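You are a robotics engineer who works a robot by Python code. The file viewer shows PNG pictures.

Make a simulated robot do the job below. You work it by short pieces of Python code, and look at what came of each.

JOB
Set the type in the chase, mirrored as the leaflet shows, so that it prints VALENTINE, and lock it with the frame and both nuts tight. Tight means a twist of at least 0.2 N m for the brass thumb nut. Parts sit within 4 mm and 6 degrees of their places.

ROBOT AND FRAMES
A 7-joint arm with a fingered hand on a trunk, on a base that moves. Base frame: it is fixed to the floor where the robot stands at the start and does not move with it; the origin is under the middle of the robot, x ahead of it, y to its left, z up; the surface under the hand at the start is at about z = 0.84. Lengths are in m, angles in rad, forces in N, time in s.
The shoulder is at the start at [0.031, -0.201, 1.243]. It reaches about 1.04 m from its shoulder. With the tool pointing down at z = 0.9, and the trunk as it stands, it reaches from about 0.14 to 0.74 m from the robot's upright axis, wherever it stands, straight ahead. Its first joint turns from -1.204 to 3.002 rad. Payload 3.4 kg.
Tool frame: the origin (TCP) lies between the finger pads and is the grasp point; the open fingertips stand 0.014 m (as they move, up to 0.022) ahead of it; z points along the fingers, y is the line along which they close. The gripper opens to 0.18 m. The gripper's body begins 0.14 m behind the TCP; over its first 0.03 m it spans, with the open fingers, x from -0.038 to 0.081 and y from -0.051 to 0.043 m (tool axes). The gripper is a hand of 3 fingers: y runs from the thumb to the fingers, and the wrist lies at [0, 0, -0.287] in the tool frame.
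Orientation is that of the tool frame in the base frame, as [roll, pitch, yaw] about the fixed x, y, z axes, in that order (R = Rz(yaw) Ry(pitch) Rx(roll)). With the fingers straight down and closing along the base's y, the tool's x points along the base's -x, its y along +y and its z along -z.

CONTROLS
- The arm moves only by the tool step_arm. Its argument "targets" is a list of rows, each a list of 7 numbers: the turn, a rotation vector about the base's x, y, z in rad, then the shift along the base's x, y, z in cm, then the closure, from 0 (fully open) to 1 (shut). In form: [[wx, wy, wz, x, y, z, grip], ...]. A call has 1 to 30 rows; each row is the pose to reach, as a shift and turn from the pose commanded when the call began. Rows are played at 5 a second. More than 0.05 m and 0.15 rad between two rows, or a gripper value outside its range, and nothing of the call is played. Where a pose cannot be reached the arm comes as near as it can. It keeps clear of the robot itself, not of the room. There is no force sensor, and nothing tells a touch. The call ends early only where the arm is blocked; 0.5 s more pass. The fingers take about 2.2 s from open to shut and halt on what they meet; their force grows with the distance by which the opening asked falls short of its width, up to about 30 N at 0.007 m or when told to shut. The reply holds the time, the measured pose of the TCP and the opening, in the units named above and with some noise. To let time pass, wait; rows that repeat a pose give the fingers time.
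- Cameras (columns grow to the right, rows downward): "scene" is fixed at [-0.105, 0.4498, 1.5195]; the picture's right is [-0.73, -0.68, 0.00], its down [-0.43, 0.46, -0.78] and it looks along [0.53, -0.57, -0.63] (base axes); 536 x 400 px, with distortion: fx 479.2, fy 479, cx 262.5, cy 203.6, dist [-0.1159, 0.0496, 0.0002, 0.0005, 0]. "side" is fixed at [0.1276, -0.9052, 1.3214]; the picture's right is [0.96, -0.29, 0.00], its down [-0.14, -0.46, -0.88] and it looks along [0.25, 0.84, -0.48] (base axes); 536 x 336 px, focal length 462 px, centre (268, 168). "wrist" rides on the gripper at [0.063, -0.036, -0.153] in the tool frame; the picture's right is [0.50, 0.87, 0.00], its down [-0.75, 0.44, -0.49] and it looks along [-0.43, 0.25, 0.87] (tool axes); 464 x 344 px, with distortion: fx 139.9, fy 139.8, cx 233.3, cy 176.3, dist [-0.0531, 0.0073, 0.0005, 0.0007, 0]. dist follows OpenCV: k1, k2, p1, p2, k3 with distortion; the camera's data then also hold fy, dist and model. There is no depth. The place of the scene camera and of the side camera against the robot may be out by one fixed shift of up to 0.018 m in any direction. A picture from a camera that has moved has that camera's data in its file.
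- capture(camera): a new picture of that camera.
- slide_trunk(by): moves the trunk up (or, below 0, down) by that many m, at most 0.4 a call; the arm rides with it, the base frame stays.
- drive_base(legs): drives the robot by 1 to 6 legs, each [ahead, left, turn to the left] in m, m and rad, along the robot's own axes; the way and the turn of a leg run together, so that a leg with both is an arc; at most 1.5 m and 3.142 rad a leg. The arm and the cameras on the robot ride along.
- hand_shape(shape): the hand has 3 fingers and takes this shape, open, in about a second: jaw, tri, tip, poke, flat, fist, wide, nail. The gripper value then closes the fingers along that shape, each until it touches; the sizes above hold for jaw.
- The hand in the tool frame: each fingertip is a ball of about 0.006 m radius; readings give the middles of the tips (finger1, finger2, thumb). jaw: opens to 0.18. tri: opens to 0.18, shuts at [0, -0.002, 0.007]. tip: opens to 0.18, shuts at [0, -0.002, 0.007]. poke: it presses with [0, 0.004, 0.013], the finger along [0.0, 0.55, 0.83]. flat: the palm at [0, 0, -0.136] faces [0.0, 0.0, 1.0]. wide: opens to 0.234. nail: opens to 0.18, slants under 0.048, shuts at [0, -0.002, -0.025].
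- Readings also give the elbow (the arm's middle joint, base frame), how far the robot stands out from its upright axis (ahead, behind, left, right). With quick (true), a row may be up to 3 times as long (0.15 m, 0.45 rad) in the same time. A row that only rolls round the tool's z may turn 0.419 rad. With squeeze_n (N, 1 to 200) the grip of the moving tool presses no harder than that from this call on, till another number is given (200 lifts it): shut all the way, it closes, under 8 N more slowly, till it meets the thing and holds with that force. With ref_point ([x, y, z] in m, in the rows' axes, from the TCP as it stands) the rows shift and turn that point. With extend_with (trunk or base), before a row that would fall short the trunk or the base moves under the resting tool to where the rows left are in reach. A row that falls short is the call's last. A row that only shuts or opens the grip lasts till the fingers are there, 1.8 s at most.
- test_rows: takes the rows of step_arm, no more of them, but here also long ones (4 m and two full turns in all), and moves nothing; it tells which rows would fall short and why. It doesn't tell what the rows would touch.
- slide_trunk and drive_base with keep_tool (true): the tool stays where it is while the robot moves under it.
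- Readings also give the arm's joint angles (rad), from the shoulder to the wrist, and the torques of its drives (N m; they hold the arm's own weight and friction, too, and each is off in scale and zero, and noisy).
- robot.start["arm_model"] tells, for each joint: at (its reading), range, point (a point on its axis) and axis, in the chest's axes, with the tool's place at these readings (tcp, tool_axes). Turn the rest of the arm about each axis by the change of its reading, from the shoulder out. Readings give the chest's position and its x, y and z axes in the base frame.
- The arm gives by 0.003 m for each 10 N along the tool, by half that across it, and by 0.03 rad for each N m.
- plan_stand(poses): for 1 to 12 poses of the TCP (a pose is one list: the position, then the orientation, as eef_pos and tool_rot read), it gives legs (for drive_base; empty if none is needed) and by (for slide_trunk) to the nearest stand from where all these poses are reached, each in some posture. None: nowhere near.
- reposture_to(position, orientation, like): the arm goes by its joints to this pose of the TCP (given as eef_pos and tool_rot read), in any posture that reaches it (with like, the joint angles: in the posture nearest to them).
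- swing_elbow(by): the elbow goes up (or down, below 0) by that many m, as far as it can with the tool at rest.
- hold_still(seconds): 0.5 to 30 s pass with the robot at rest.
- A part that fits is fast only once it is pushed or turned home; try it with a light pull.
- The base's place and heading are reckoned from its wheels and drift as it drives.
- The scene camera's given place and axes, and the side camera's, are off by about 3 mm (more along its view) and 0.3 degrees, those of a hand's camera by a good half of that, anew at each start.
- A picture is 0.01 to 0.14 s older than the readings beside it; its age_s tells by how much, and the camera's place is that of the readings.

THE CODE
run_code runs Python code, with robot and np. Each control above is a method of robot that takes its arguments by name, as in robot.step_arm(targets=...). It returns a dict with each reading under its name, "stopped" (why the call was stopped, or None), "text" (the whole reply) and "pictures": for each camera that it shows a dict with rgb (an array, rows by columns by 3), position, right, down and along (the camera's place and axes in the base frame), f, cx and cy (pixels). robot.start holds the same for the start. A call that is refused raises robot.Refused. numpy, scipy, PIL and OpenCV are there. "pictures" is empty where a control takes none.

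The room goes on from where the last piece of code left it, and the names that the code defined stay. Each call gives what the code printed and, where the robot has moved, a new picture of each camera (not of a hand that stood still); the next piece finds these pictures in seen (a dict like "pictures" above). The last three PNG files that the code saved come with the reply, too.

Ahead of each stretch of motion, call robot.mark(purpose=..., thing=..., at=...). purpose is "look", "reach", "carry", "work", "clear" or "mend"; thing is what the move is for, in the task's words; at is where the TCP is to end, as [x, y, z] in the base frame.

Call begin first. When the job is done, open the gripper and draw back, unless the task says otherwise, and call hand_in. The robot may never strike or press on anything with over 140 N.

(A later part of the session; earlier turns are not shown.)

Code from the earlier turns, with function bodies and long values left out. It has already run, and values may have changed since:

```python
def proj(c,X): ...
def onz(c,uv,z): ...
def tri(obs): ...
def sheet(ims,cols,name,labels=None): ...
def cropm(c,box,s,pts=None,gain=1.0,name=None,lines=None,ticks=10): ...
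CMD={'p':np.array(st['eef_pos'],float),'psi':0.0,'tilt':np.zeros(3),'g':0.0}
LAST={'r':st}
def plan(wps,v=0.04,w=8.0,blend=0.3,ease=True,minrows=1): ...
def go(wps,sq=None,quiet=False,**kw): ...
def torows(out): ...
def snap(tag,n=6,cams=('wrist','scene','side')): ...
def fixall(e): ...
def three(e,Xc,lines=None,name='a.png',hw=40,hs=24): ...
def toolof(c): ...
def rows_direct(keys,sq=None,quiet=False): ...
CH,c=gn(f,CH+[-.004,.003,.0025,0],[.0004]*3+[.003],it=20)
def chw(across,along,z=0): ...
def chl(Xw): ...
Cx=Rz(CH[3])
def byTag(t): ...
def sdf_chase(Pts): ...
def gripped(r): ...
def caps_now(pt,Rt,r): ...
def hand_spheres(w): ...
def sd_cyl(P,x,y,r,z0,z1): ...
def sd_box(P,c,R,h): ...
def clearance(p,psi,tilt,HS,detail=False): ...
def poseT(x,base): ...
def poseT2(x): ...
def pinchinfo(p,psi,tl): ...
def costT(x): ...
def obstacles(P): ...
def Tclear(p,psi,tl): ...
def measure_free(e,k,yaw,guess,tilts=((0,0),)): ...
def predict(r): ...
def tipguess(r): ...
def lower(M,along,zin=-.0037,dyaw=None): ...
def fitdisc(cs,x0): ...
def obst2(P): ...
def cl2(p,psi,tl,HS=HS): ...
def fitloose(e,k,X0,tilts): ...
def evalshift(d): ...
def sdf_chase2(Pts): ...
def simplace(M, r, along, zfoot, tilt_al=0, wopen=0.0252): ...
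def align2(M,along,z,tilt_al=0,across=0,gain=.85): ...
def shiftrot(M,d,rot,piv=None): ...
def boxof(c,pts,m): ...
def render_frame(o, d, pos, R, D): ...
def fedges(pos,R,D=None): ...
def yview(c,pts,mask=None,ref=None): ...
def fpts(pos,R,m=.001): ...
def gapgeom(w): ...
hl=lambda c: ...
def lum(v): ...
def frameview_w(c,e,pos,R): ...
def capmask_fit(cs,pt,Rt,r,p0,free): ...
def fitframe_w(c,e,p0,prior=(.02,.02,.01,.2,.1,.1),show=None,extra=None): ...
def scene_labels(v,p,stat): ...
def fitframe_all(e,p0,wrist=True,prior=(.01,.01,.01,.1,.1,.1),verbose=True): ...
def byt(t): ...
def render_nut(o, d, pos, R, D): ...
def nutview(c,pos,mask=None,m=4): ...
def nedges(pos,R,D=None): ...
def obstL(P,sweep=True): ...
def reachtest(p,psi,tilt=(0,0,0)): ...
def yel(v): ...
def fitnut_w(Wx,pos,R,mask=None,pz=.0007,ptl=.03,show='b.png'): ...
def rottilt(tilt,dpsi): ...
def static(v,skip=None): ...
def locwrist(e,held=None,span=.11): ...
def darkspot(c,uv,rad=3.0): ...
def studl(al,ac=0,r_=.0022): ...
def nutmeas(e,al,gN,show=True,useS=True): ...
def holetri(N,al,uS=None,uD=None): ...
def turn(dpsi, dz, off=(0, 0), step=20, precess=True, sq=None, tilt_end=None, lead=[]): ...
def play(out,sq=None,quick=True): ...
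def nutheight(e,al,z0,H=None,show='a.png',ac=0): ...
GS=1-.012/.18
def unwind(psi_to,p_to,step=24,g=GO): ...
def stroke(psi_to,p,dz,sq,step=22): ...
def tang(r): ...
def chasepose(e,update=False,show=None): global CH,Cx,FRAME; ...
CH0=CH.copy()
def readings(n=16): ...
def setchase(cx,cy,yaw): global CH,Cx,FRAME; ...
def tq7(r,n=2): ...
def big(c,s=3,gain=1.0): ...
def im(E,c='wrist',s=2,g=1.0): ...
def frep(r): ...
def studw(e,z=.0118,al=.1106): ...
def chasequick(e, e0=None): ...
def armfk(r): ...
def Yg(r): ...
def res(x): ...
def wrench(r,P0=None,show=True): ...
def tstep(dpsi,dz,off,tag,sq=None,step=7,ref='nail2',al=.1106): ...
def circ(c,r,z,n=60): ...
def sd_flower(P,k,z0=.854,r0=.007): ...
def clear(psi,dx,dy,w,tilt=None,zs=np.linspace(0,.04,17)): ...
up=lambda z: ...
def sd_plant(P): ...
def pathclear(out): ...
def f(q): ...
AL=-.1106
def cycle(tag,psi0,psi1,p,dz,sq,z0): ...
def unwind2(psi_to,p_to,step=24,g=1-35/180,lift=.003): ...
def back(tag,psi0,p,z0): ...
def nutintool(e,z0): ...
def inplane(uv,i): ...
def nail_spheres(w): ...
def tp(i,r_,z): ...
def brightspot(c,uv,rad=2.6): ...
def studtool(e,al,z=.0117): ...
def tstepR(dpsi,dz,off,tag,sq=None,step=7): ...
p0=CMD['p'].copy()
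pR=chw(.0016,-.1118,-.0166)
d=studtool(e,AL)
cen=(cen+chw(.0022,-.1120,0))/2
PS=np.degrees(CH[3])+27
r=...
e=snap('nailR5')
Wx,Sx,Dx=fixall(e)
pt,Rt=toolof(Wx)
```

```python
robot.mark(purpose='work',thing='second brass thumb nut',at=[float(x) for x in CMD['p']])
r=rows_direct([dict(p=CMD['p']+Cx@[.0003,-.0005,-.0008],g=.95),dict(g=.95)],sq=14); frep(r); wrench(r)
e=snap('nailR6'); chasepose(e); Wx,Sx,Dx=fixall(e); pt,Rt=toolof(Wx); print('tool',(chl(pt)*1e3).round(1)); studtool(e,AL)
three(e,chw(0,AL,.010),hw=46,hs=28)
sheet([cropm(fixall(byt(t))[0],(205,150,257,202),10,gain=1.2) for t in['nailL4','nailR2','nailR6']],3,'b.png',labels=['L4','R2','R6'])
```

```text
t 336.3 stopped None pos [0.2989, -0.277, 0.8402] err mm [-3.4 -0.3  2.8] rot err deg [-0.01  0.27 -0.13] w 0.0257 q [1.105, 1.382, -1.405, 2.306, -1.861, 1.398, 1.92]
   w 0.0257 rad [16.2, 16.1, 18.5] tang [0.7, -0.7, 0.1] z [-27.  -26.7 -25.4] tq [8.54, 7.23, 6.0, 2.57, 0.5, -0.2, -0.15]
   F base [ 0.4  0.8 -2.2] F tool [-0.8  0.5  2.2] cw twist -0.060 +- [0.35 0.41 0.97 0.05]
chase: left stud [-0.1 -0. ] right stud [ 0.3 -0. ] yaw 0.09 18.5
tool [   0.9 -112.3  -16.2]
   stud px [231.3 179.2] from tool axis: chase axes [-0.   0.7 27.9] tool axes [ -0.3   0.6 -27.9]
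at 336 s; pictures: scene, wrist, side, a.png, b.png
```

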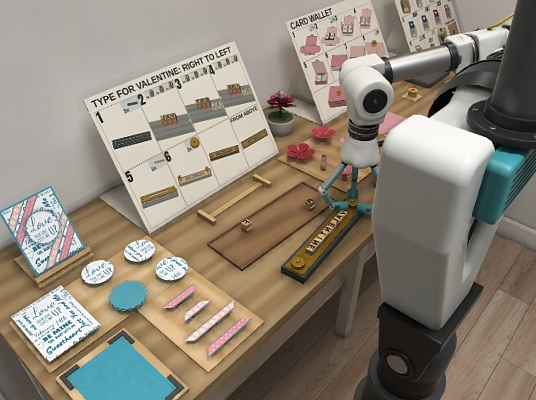

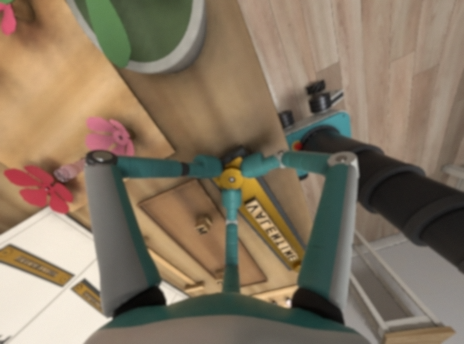

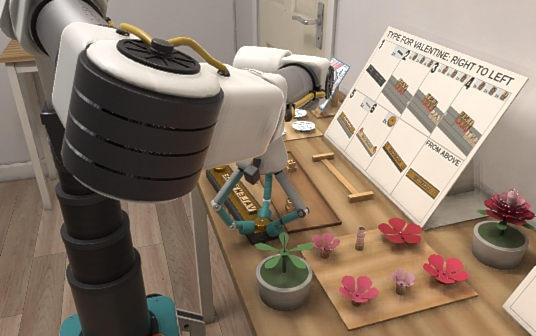

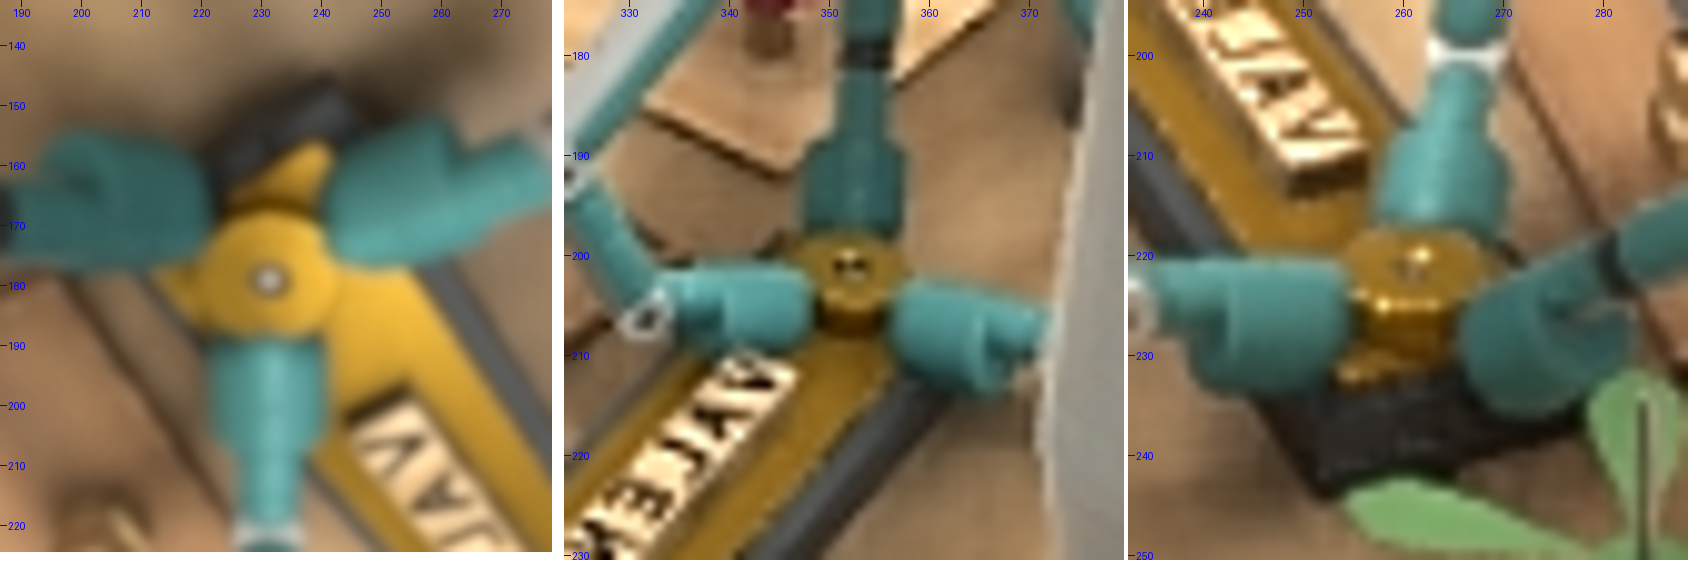

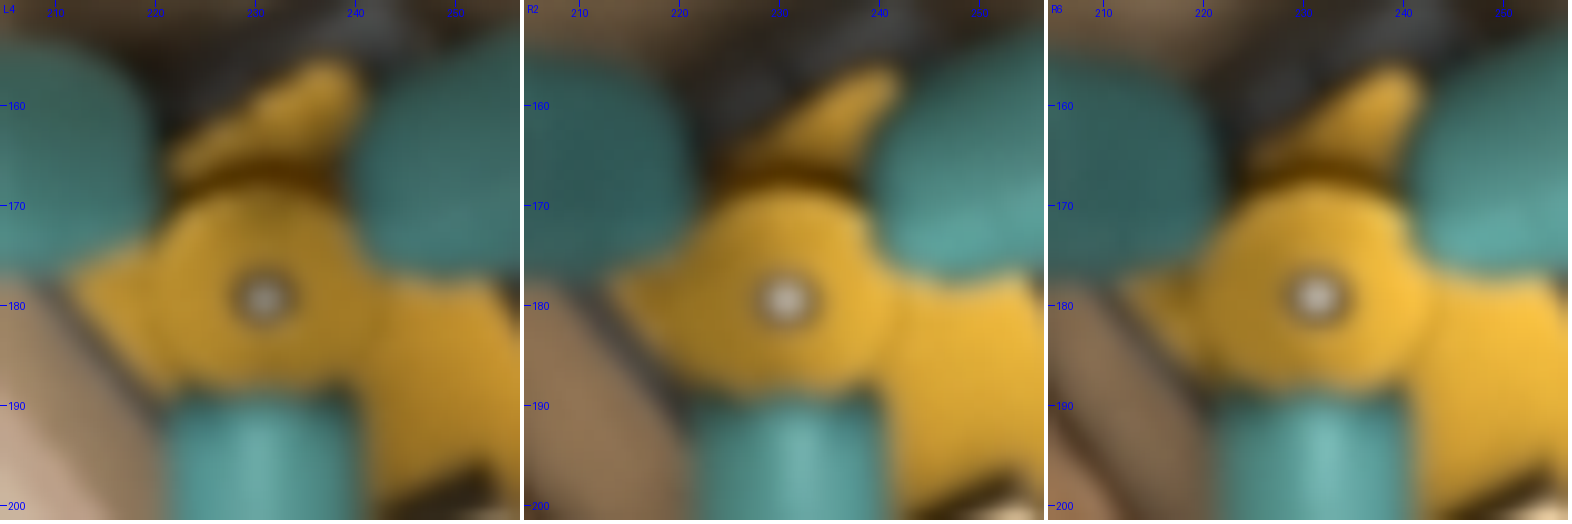

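```python
keep=dict(CMD); p0=CMD['p']+[0,0,-.0018]; lead=[np.r_[p0,CMD['psi'],CMD['tilt'],CMD['g']]]; CMD['p']=p0
out=turn(-12,-.0006,off=(0,-.0125),step=6,lead=lead); CMD.update(keep)
r=play(out,sq=22,quick=False); frep(r); wrench(r)
def lookR(tag):
    e=snap(tag); Wx,Sx,Dx=fixall(e); pt,Rt=toolof(Wx); print('   tool',(chl(pt)*1e3).round(1),'psi',CMD['psi']); studtool(e,AL); chasepose(e); three(e,chw(0,AL,.010),hw=40,hs=20); return e
e=lookR('nailR7')
```

```text
t 337.5 stopped None pos [0.2993, -0.2756, 0.8398] err mm [-5.3 -0.1  4.8] rot err deg [0.15 0.18 0.35] w 0.0254 q [1.119, 1.374, -1.429, 2.297, -1.866, 1.389, 2.124]
   w 0.0254 rad [16.9, 16.1, 17.3] tang [-2.6, -0.7, 0.3] z [-26.5 -27.5 -27.2] tq [9.06, 4.51, 6.0, 0.32, -0.81, -1.91, -0.13]
   F base [  6.9   4.3 -11.7] F tool [-8.1  1.3 11.7] cw twist -0.031 +- [0.35 0.41 0.96 0.05]
   tool [   4.  -110.6  -16.4] psi 22.08532535287511
   stud px [231.  179.1] from tool axis: chase axes [ 0.1  0.  28.1] tool axes [ -0.2   0.2 -28.1]
chase: left stud [0.3 3.1] right stud [4.4 3.2] yaw 1.06 18.3
at 339 s; pictures: scene, wrist, side, a.png
```

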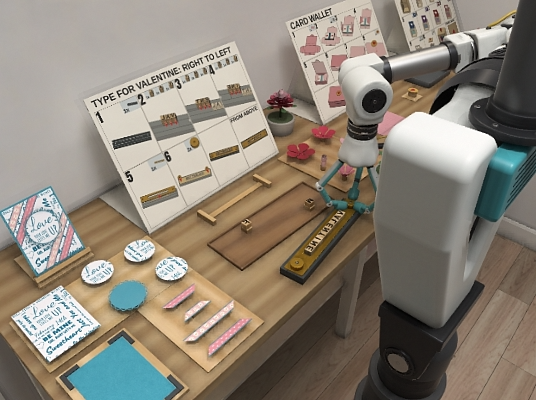

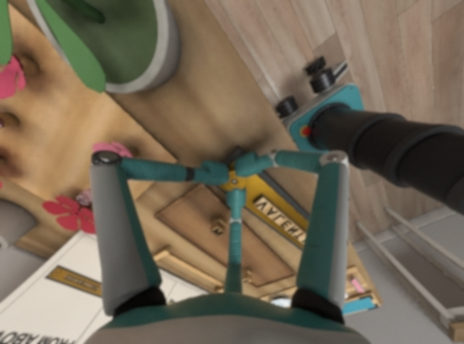

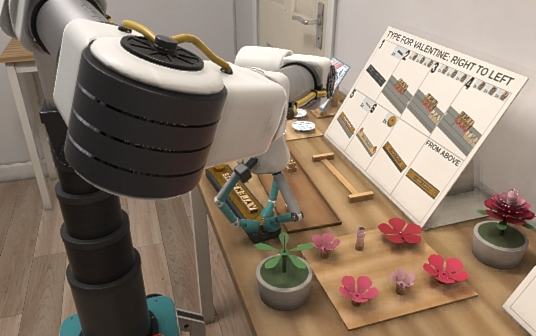

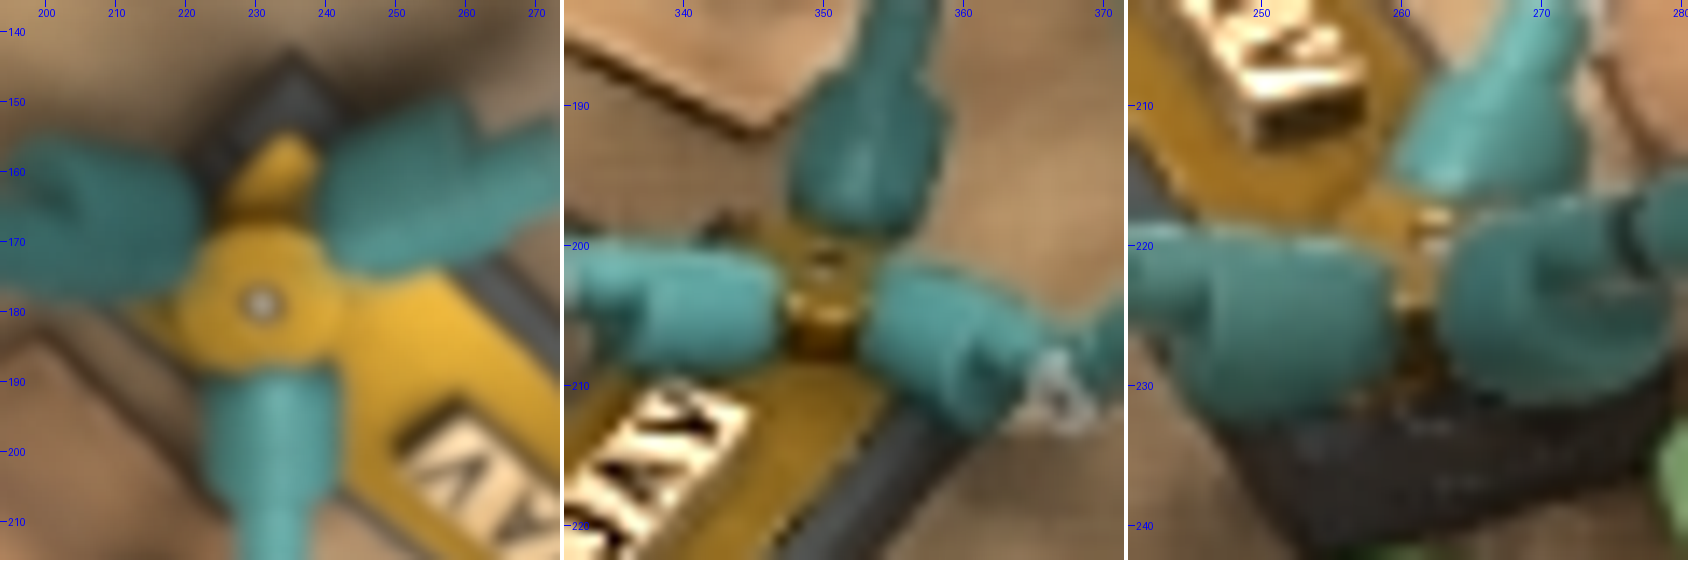

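```python
e=snap('nailR7b'); chasepose(e,update=True)
p0=CMD['p'].copy(); p1=p0+[-.003,-.0012,.002]; pu=chw(.001,AL+.022,.05)
robot.mark(purpose='mend',thing='second brass thumb nut',at=[float(x) for x in pu])
r=rows_direct([dict(p=p1,g=1-24/180),dict(p=p1+[0,0,.001],g=1-34/180),dict(p=p1+[0,0,.008]),dict(p=p1+[0,0,.022],psi=26),dict(p=p1+(pu-p1)*[.4,.4,.65],psi=33),dict(p=p1+(pu-p1)*[.8,.8,.92],psi=40),dict(p=pu,psi=45)],sq=14); frep(r)
r=robot.hand_shape(shape='jaw'); LAST['r']=r; CMD['g']=0.; frep(r)
e=snap('offR'); chasepose(e,update=True); print('chase',CH,'from start',((CH[:2]-CH0[:2])*1e3).round(1),np.degrees(CH[3]-CH0[3]).round(1))
print('right',nutheight(e,AL,.0118,show='b.png'),'left',nutheight(e,.1106,.0118,show=None))
three(e,chw(0,AL,.012),hw=40,hs=28)
```

```text
chase: left stud [0.3 3.2] right stud [4.4 3.3] yaw 1.07 18.9
t 341.0 stopped None pos [0.3003, -0.2475, 0.9074] err mm [-0.8  1.2  1.2] rot err deg [ 0.19 -0.22 -0.1 ] w 0.034 q [1.225, 1.323, -1.332, 2.375, -1.731, 1.548, 1.829]
   w 0.034 rad [23.6, 23.9, 23.1] tang [1.1, 0.0, 0.7] z [-25.1 -24.2 -25.6] tq [10.6, 5.15, 6.61, 1.65, 0.68, 0.11, -0.08]
   w 0.1783 rad [96.1, 94.3, 93.1] tang [-0.1, -0.5, -0.3] z [7.2 7.5 8.2] tq [10.28, 6.05, 6.69, 1.94, 0.62, 0.06, -0.06]
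chase: left stud [-0.8  3.2] right stud [-0.8  3.2] yaw 0.01 62.5
chase [ 0.2863 -0.1581  0.8562  0.1425] from start [14.1 10.9] -0.1
right (array([13.08,  2.15,  1.  ]), np.float64(6.141)) left (array([10.17,  0.54, -0.69]), np.float64(1.823))
at 342 s; pictures: scene, wrist, side, b.png, a.png
```

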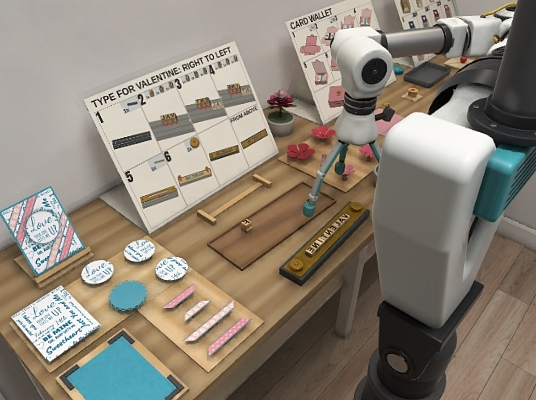

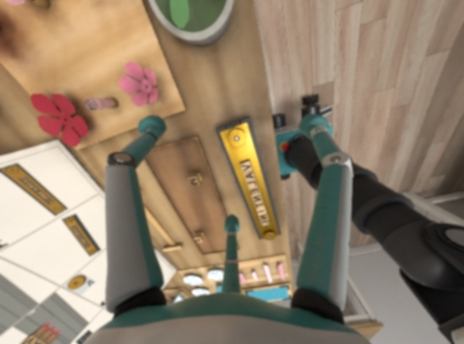

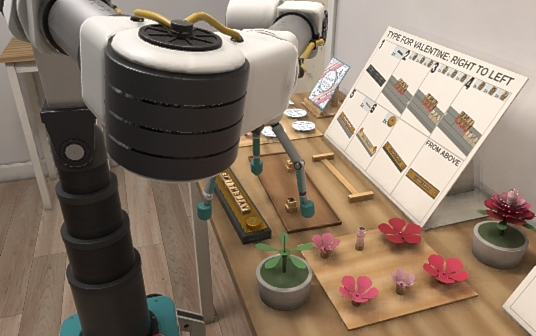

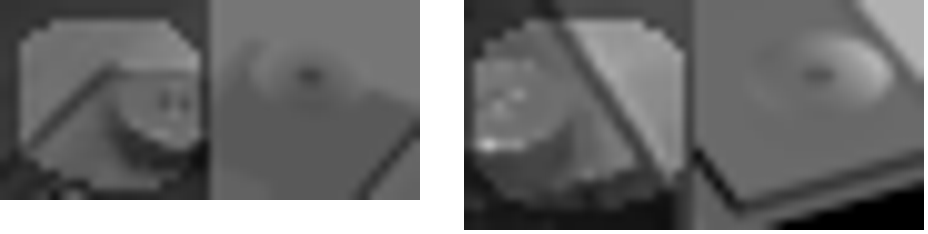

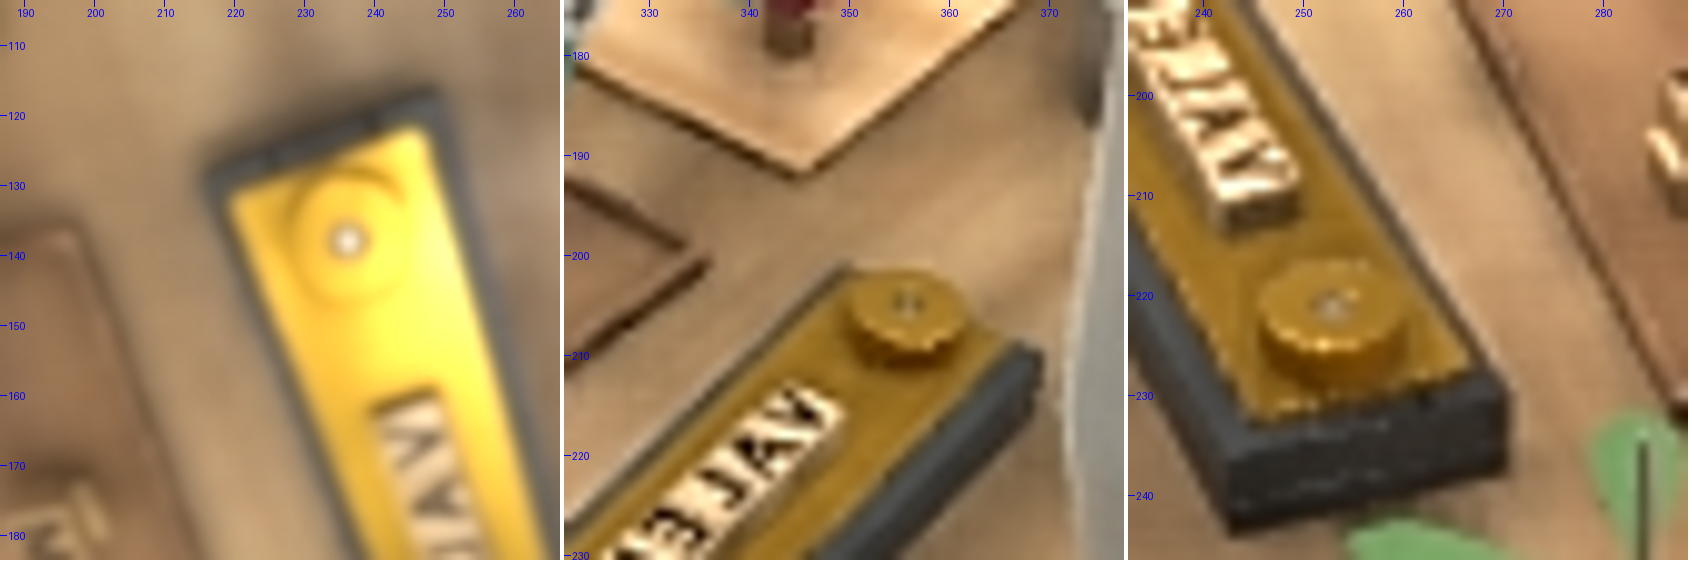

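```python
Wx,Sx,Dx=fixall(e)
Pr,res_=tri([(Sx,np.array([355.9,204.8])),(Dx,np.array([252.9,221.0]))]); print(Pr,res_)
cropm(Sx,(275,245,325,290),14,gain=1.3).save('a.png')
Pl=chw(0,.1106,.0117); print(proj(Sx,Pl))
```

```text
[ 0.2869 -0.2698  0.8692] [array([0.06, 0.05]), array([ 0.08, -0.06])]
[296.1357 263.5279]
at 342 s; pictures: a.png
```

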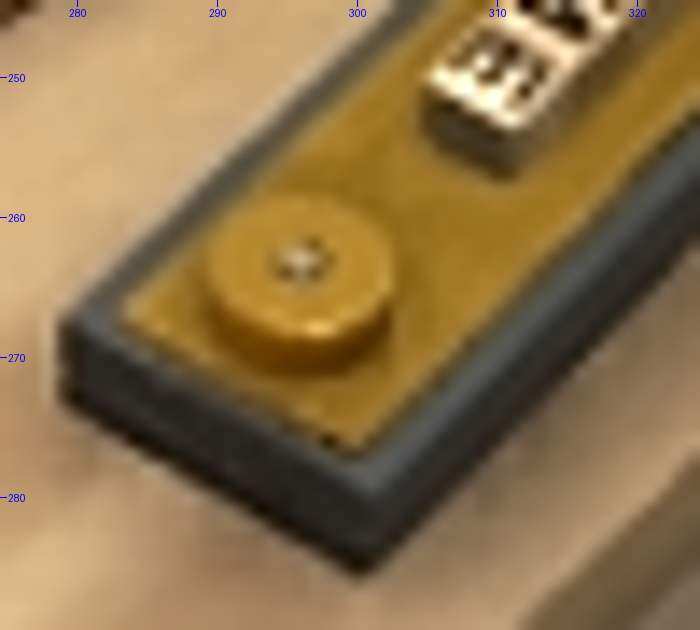

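```python
Pl=onz(Sx,(295.9,263.1),CH[2]+.0117); Pr2=(onz(Sx,(355.9,204.8),CH[2]+.0117)+onz(Dx,(252.9,221.0),CH[2]+.0117))/2; d=Pl-Pr2; print(np.linalg.norm(d))
setchase(*((Pl+Pr2)/2)[:2],np.arctan2(-d[0],d[1])); chasepose(e,update=True); chasepose(e,update=True)
print('chase',CH,'from start',((CH[:2]-CH0[:2])*1e3).round(1),np.degrees(CH[3]-CH0[3]).round(1))
print('right',nutheight(e,AL,.0118,show='b.png'),'left',nutheight(e,.1106,.0118,show=None))
sheet([cropm(Sx,(272,192,376,290),8,gain=1.3),cropm(Dx,(195,150,290,250),8,gain=1.2)],2,'a.png')
```

```text
0.2211457783261401
chase: left stud [-1.1  0.5] right stud [-0.6  0.5] yaw 0.13 18.3
chase: left stud [-0.  0.] right stud [0. 0.] yaw 0.0 18.3
chase [ 0.2787 -0.159   0.8562  0.0744] from start [6.4 9.9] -4.0
right (array([11.67, -0.04, -0.18]), np.float64(1.279)) left (array([10.15,  0.71, -0.44]), np.float64(1.447))
at 342 s; pictures: b.png, a.png
```

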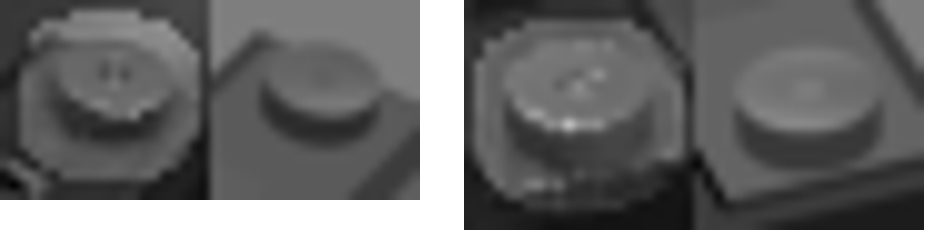

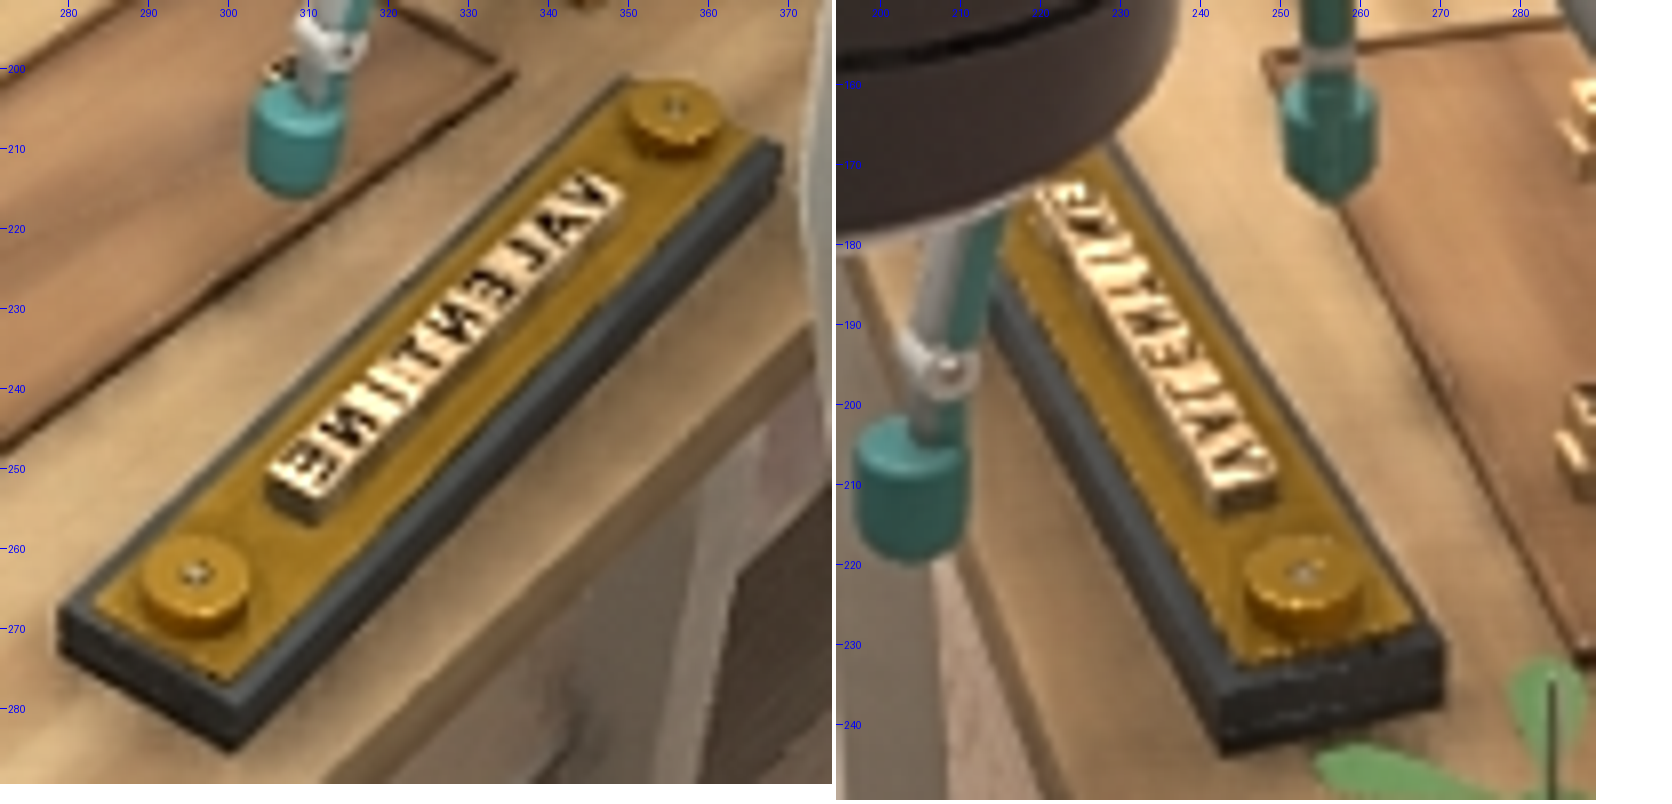

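```python
pS_=chw(.0016,-.1118,.031)
wps=[dict(p=CMD['p']+(pS_-CMD['p'])*[.5,.5,.1],psi=85,g=.55),dict(p=pS_+[0,0,.008],psi=135,g=GS),dict(p=pS_,v=.006)]
out=plan(wps,v=.03,w=8); print(len(out),robot.test_rows(targets=torows(out))['text'][:40]); pc_=pathclear(out); print(pc_)
if pc_.min()>10:
    robot.mark(purpose='reach',thing='second brass thumb nut, to tighten it',at=[float(x) for x in pS_-[0,0,.008]])
    r=go(wps,sq=30,v=.03,w=8); frep(r); wrench(r); e=lookR('sockR0')
```

```text
15 every row is in reach
fingertips at the 
[[72. 81. 81. 70. 61. 54. 48. 45. 43. 43. 45. 47. 49. 47. 47.]
 [24. 33. 43. 53. 62. 71. 78. 84. 86. 81. 79. 78. 78. 77. 77.]]
t 345.3 stopped None pos [0.2875, -0.2702, 0.8882] err mm [-1.1  0.2  1. ] rot err deg [ 0.11 -0.02  0.02] w 0.011 q [1.152, 1.408, -1.332, 2.384, -1.775, 1.484, 0.192]
   w 0.011 rad [11.0, 12.9, 12.7] tang [0.2, 0.2, -0.5] z [7.  6.8 8.6] tq [8.17, 7.87, 6.6, 2.0, 0.54, -0.07, -0.06]
   F base [ 0.1 -0.1  0.2] F tool [ 0.2  0.  -0.2] cw twist 0.032 +- [0.31 0.38 1.01 0.05]
   tool [  -0.4 -110.6   30.5] psi 135.0
   stud px [239.5 160.3] from tool axis: chase axes [ -2.5 -10.5 -18.8] tool axes [ 6.4  8.8 18.8]
chase: left stud [0. 0.] right stud [-0.1  0. ] yaw -0.03 15.2
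at 345 s; pictures: scene, wrist, side, a.png
```

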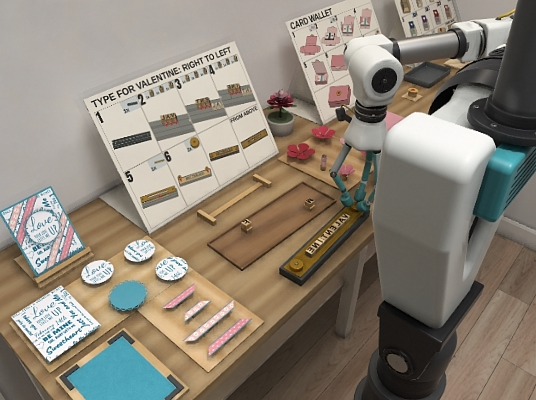

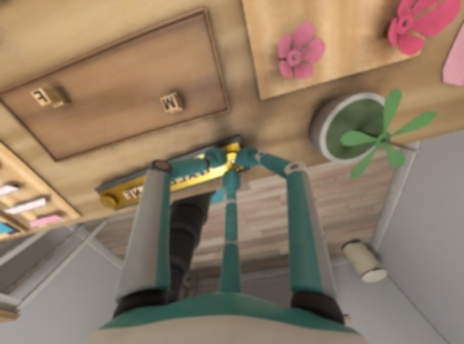

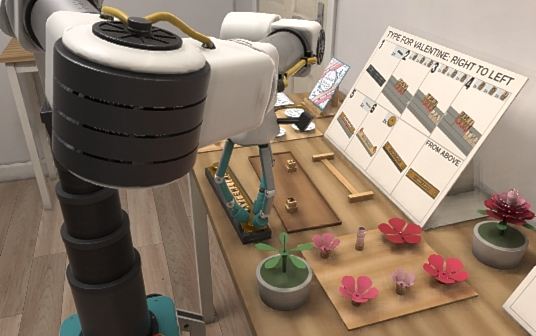

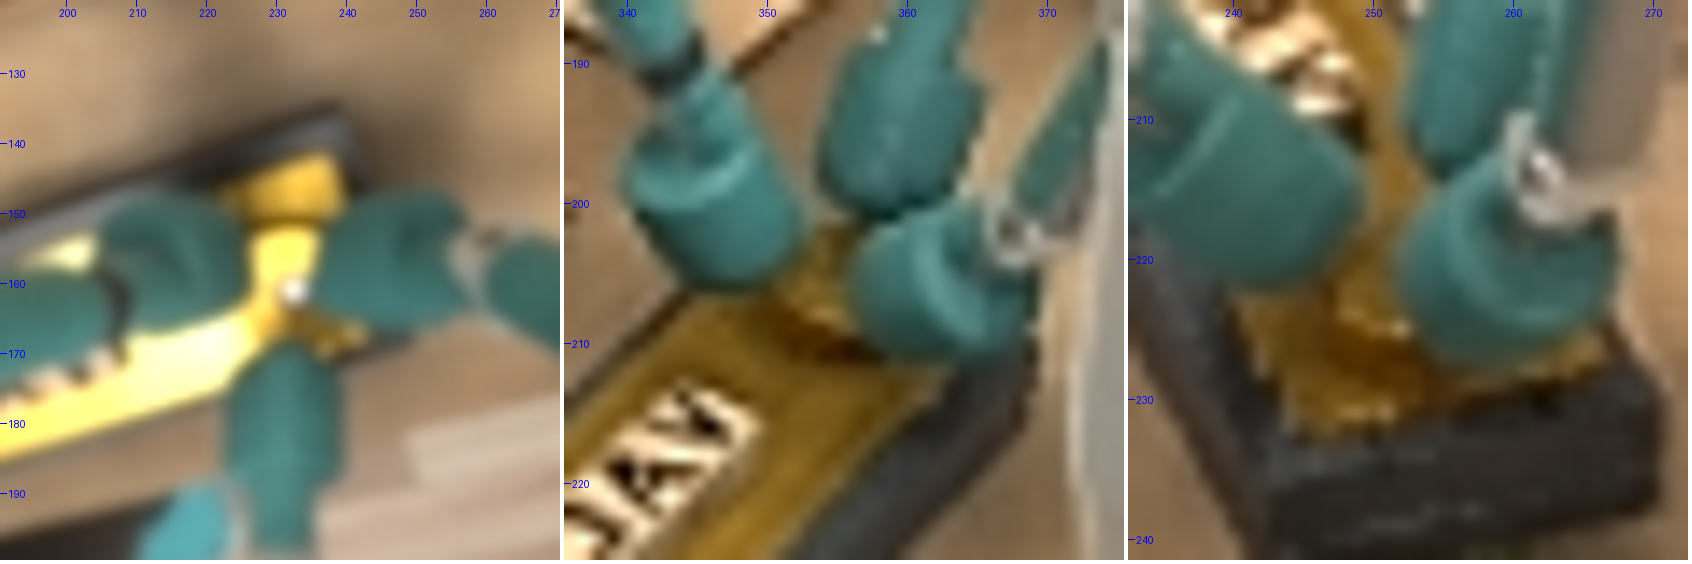

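```python
Wx,Sx,Dx=fixall(e); pt,Rt=toolof(Wx); d=onz(Wx,(232.3,161.0),CH[2]+.0117)-pt; print((Cx.T@d*1e3).round(1))
Wc,pc,v=locwrist(e,None); ptc=toolof(Wc)[0]; print('tcp by chase fit',(chl(ptc)*1e3).round(1))
sh=np.r_[(.5*d[:2]+.5*(chw(0,AL)-ptc)[:2]),0]; print((Cx.T@sh*1e3).round(1))
pc0=CMD['p']+sh; pc0[2]=CH[2]
robot.mark(purpose='work',thing='second brass thumb nut',at=[float(x) for x in pc0+[0,0,.022]])
r=rows_direct([dict(p=pc0+[0,0,z]) for z in(.029,.026,.023,.020,.0175)]); frep(r); wrench(r); e=lookR('sockR1')
```

```text
[ -0.3  -1.1 -18.8]
tcp by chase fit [  -0.  -109.9   30.8]
[-0.2 -0.9  0. ]
t 346.9 stopped None pos [0.287, -0.2699, 0.8829] err mm [-1.5  1.4  9.2] rot err deg [-0.1  -0.23  0.02] w 0.0141 q [1.14, 1.412, -1.335, 2.379, -1.789, 1.471, 0.185]
   w 0.0141 rad [11.5, 11.6, 12.7] tang [-0.2, 1.3, -0.5] z [5.5 6.4 8.6] tq [3.34, 5.12, 1.32, -0.12, -0.95, -0.35, 0.01]
   F base [  1.1   0.8 -22.4] F tool [ 0.1 -1.3 22.4] cw twist 0.097 +- [0.31 0.38 1.01 0.05]
   tool [   0.7 -110.9   26.1] psi 135.0
   stud px [234.6 161.2] from tool axis: chase axes [  0.2  -4.6 -14.4] tool axes [ 3.6  2.9 14.4]
chase: left stud [0. 0.] right stud [-0.1  0. ] yaw -0.03 15.4
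at 347 s; pictures: scene, wrist, side, a.png
```

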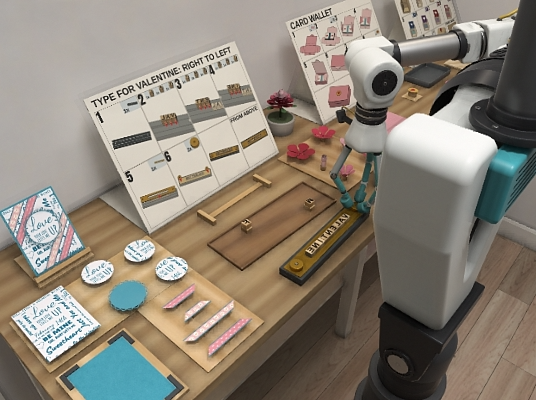

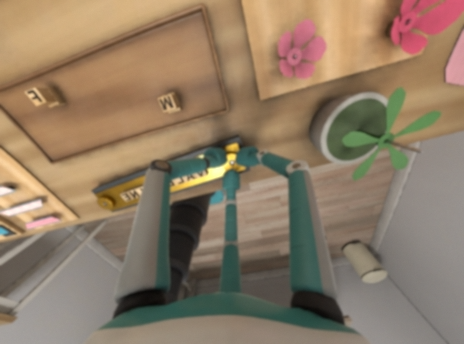

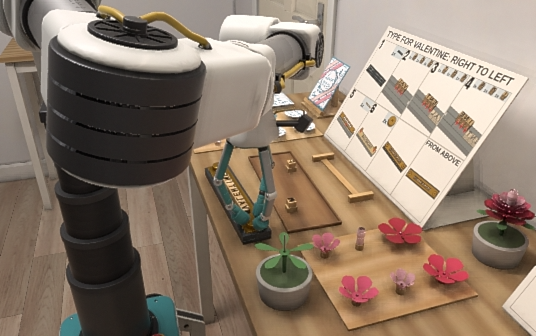

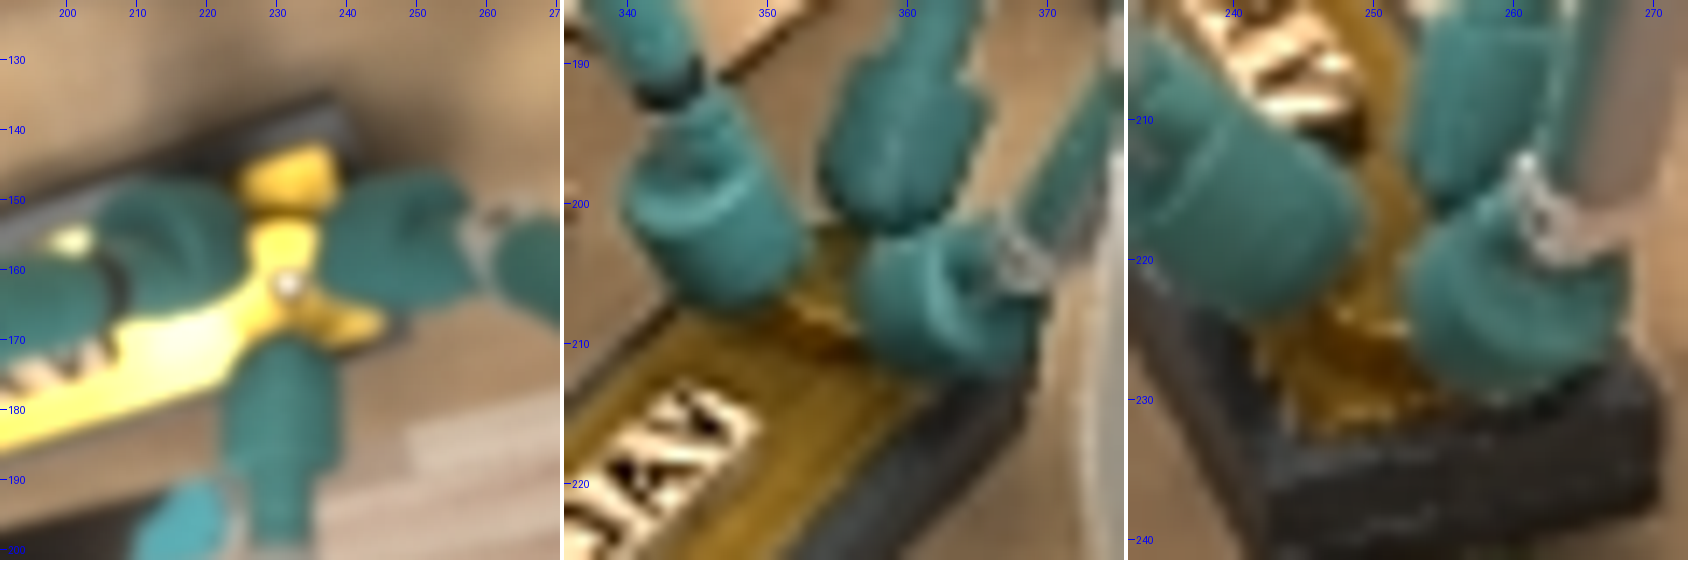

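```python
def sock(dpsi,dz0,dz,tag,off=(0,0),step=7.5,al=None):
    keep=dict(CMD); lead=[]
    if dz0:
        for a in(.5,1): lead.append(np.r_[keep['p']+[0,0,dz0*a],CMD['psi'],CMD['tilt'],CMD['g']])
        CMD['p']=lead[-1][:3].copy()
    out=turn(dpsi,dz,off=off,step=step,lead=lead); CMD.update(keep)
    r=play(out,quick=False); frep(r); wrench(r)
    al=AL if al is None else al
    e=snap(tag); Wx,Sx,Dx=fixall(e); pt,Rt=toolof(Wx); print('   tool',(chl(pt)*1e3).round(1),'psi',CMD['psi']); chasepose(e); three(e,chw(0,al,.010),hw=40,hs=20); return e
e=sock(-30,-.005,0,'sockR2')
```

```text
t 348.9 stopped None pos [0.2879, -0.2693, 0.8839] err mm [-0.6  2.  15.2] rot err deg [ 0.14 -0.29  0.4 ] w 0.0086 q [1.253, 1.417, -1.44, 2.381, -1.77, 1.457, 0.702]
   w 0.0086 rad [8.8, 8.7, 11.0] tang [-2.4, -0.3, 0.4] z [6.2 5.6 6.2] tq [-0.83, 5.52, -2.44, -0.12, -1.11, 0.14, 0.09]
   F base [ -1.6   0.5 -33.8] F tool [-0.9  1.6 33.8] cw twist 0.184 +- [0.31 0.38 1.01 0.05]
   tool [   1.6 -109.3   25.9] psi 105.0
chase: left stud [0.  0.1] right stud [-0.1  0.1] yaw -0.03 12.3
at 349 s; pictures: scene, wrist, side, a.png
```

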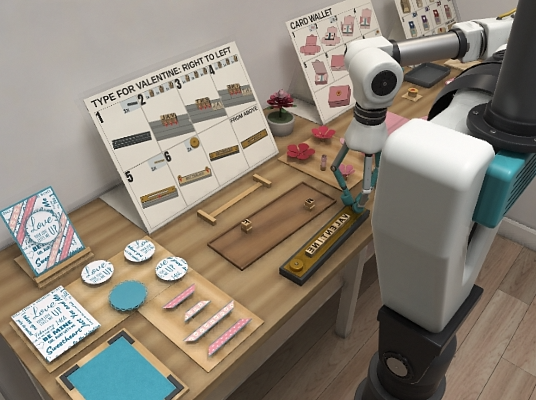

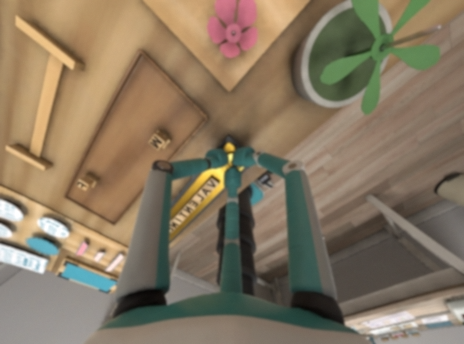

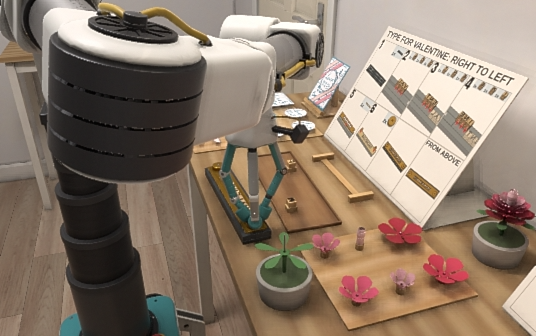

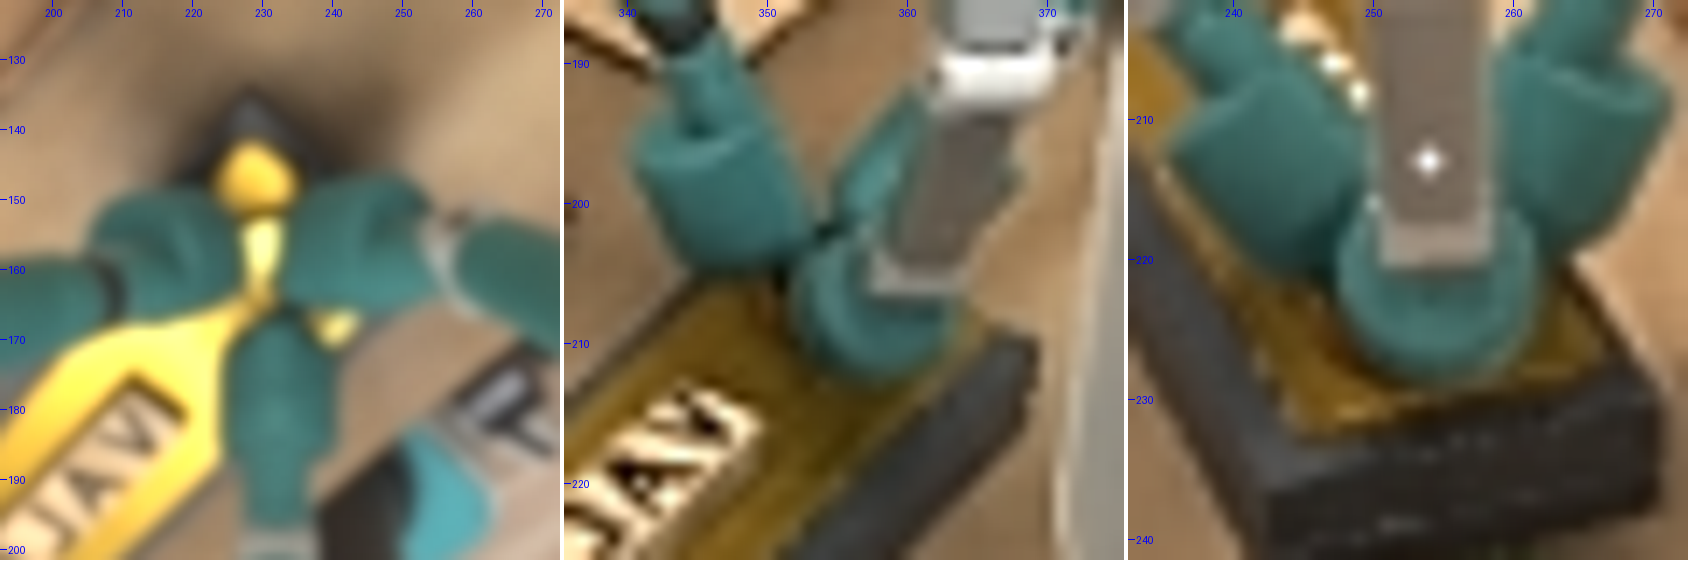

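```python
pc0=chw(.0012,-.1122,0); z=lambda h: pc0+[0,0,h]
robot.mark(purpose='reach',thing='second brass thumb nut, to tighten it',at=[float(x) for x in z(.020)])
out=[np.r_[CMD['p']+[0,0,.009],105,0,0,0,GS],np.r_[z(.030),105,0,0,0,GS],np.r_[z(.031),115,0,0,0,.87],np.r_[z(.030),135,0,0,0,.83],np.r_[z(.027),155,0,0,0,1-32/180],np.r_[z(.023),170,0,0,0,1-32/180],np.r_[z(.0205),175,0,0,0,1-32/180],np.r_[z(.0195),175,0,0,0,1-32/180]]
r=play(out); frep(r); wrench(r); e=lookR('sideR0'); print(nutheight(e,AL,.0118,show=None))
Wc,pc,v=locwrist(e,None); ptc=toolof(Wc)[0]; print('tcp by chase fit',(chl(ptc)*1e3).round(1),'read',(chl(r['eef_pos'])*1e3).round(1))
```

```text
t 350.8 stopped None pos [0.2876, -0.2683, 0.8756] err mm [-0.6  2.5 -0.1] rot err deg [-0.03  0.06  0.13] w 0.0326 q [1.213, 1.41, -1.414, 2.382, -1.785, 1.461, -0.506]
   w 0.0326 rad [23.8, 21.6, 23.5] tang [0.2, -0.4, 0.1] z [8.  5.9 6.8] tq [8.46, 7.05, 6.62, 1.9, 0.51, -0.06, -0.05]
   F base [ 0.3 -0.3  0.3] F tool [ 0.3  0.3 -0.3] cw twist 0.044 +- [0.31 0.38 1.01 0.05]
   tool [  -0.  -110.7   20.2] psi 175.0
   stud px [231.6 164.7] from tool axis: chase axes [-0.5 -0.6 -8.5] tool axes [-0.4  0.6  8.5]
chase: left stud [-0. -0.] right stud [-0.2 -0. ] yaw -0.03 17.4
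(array([11.7 , -0.38, -0.26]), np.float64(1.151))
tcp by chase fit [  -0.1 -109.8   19.9] read [   0.8 -109.6   19.4]
at 351 s; pictures: scene, wrist, side, a.png
```

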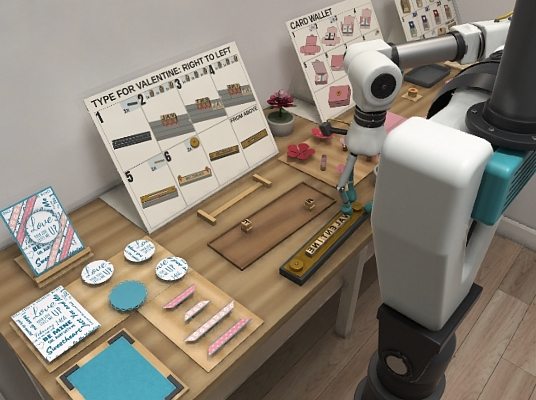

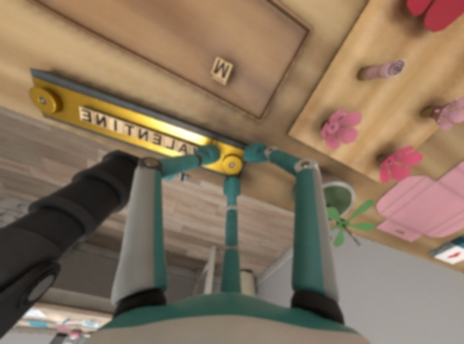

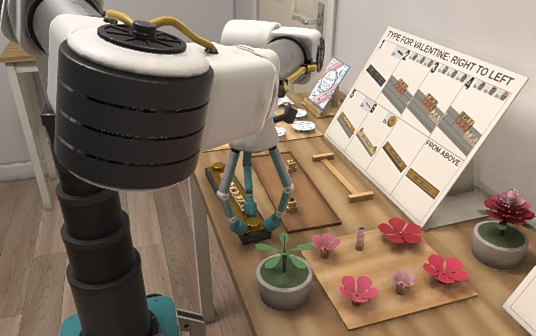

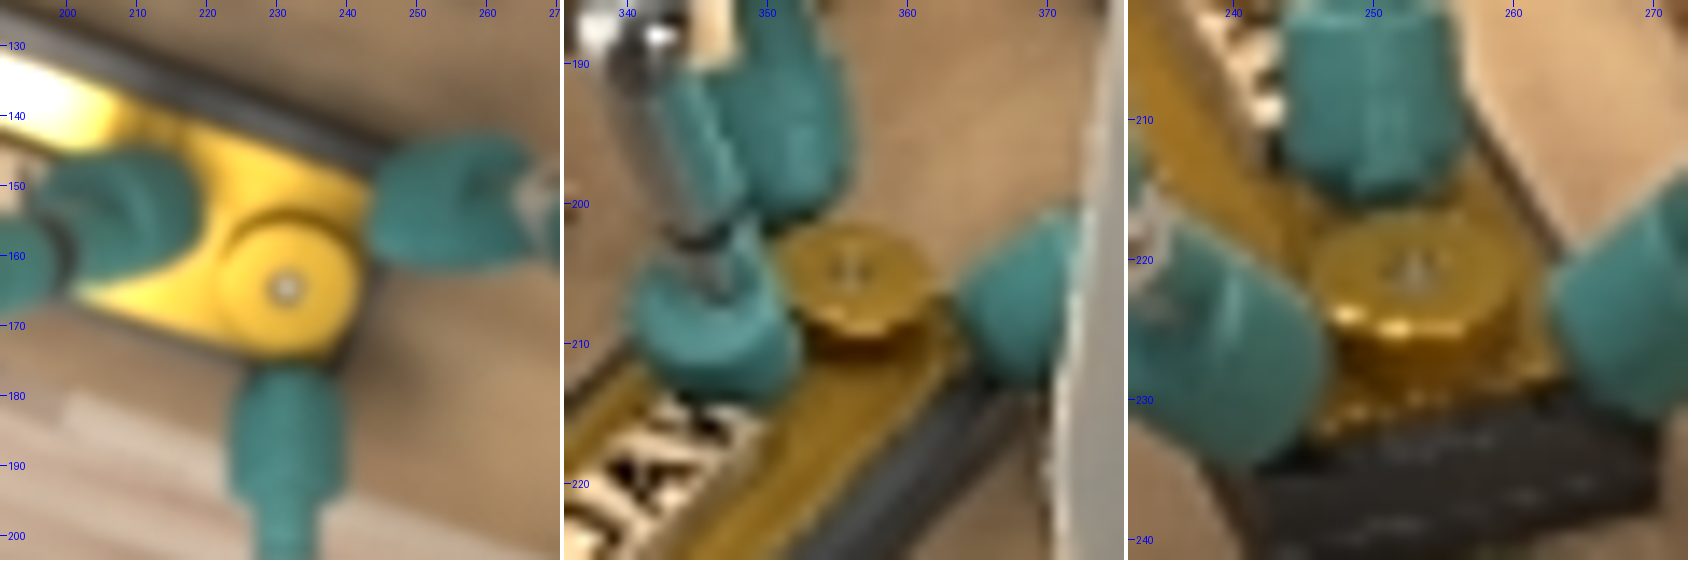

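```python
p0=CMD['p']+Cx@[-.0002,-.0006,0]
robot.mark(purpose='work',thing='second brass thumb nut',at=[float(x) for x in p0])
r=rows_direct([dict(p=p0,g=1-14/180),dict(p=p0+[0,0,-.003])],sq=13); frep(r); wrench(r)
r=rows_direct([dict(p=p0+[0,0,-.0055]),dict(p=p0+[0,0,-.008])],sq=30); frep(r); wrench(r)
e=lookR('sideR1'); Wc,pc,v=locwrist(e,None); ptc=toolof(Wc)[0]; print('tcp by chase fit',(chl(ptc)*1e3).round(1),'read',(chl(r['eef_pos'])*1e3).round(1))
```

```text
t 352.4 stopped None pos [0.2876, -0.2703, 0.8762] err mm [-0.4  1.1  3.5] rot err deg [ 0.04  0.11 -0.1 ] w 0.0221 q [1.21, 1.408, -1.415, 2.379, -1.789, 1.459, -0.504]
   w 0.0221 rad [14.3, 15.6, 14.6] tang [1.0, -0.9, -0.3] z [6.2 5.6 6.1] tq [8.53, 5.51, 5.92, 1.97, 0.37, -0.42, -0.01]
   F base [ 0.8  1.  -2.8] F tool [ 0.8 -1.1  2.8] cw twist 0.072 +- [0.31 0.38 1.01 0.05]
t 353.1 stopped None pos [0.2879, -0.2707, 0.875] err mm [-0.1  0.7  7.3] rot err deg [-0.16 -0.16 -0.16] w 0.0237 q [1.206, 1.407, -1.415, 2.379, -1.796, 1.457, -0.501]
   w 0.0237 rad [13.8, 15.1, 13.1] tang [2.2, -2.2, 0.2] z [5.4 5.  5. ] tq [4.83, 4.68, 3.09, 1.08, 0.01, -0.4, 0.03]
   F base [ -0.1   1.6 -14.2] F tool [-0.2 -1.7 14.2] cw twist 0.119 +- [0.31 0.38 1.01 0.05]
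   tool [  -0.  -111.2   18.1] psi 175.0
   stud px [231.5 165.9] from tool axis: chase axes [-1.1 -0.8 -6.4] tool axes [-1.   1.   6.4]
chase: left stud [ 0.  -0.1] right stud [-0.2 -0.1] yaw -0.07 15.4
tcp by chase fit [   0.7 -109.8   17.8] read [   0.9 -112.    18.8]
at 353 s; pictures: scene, wrist, side, a.png
```

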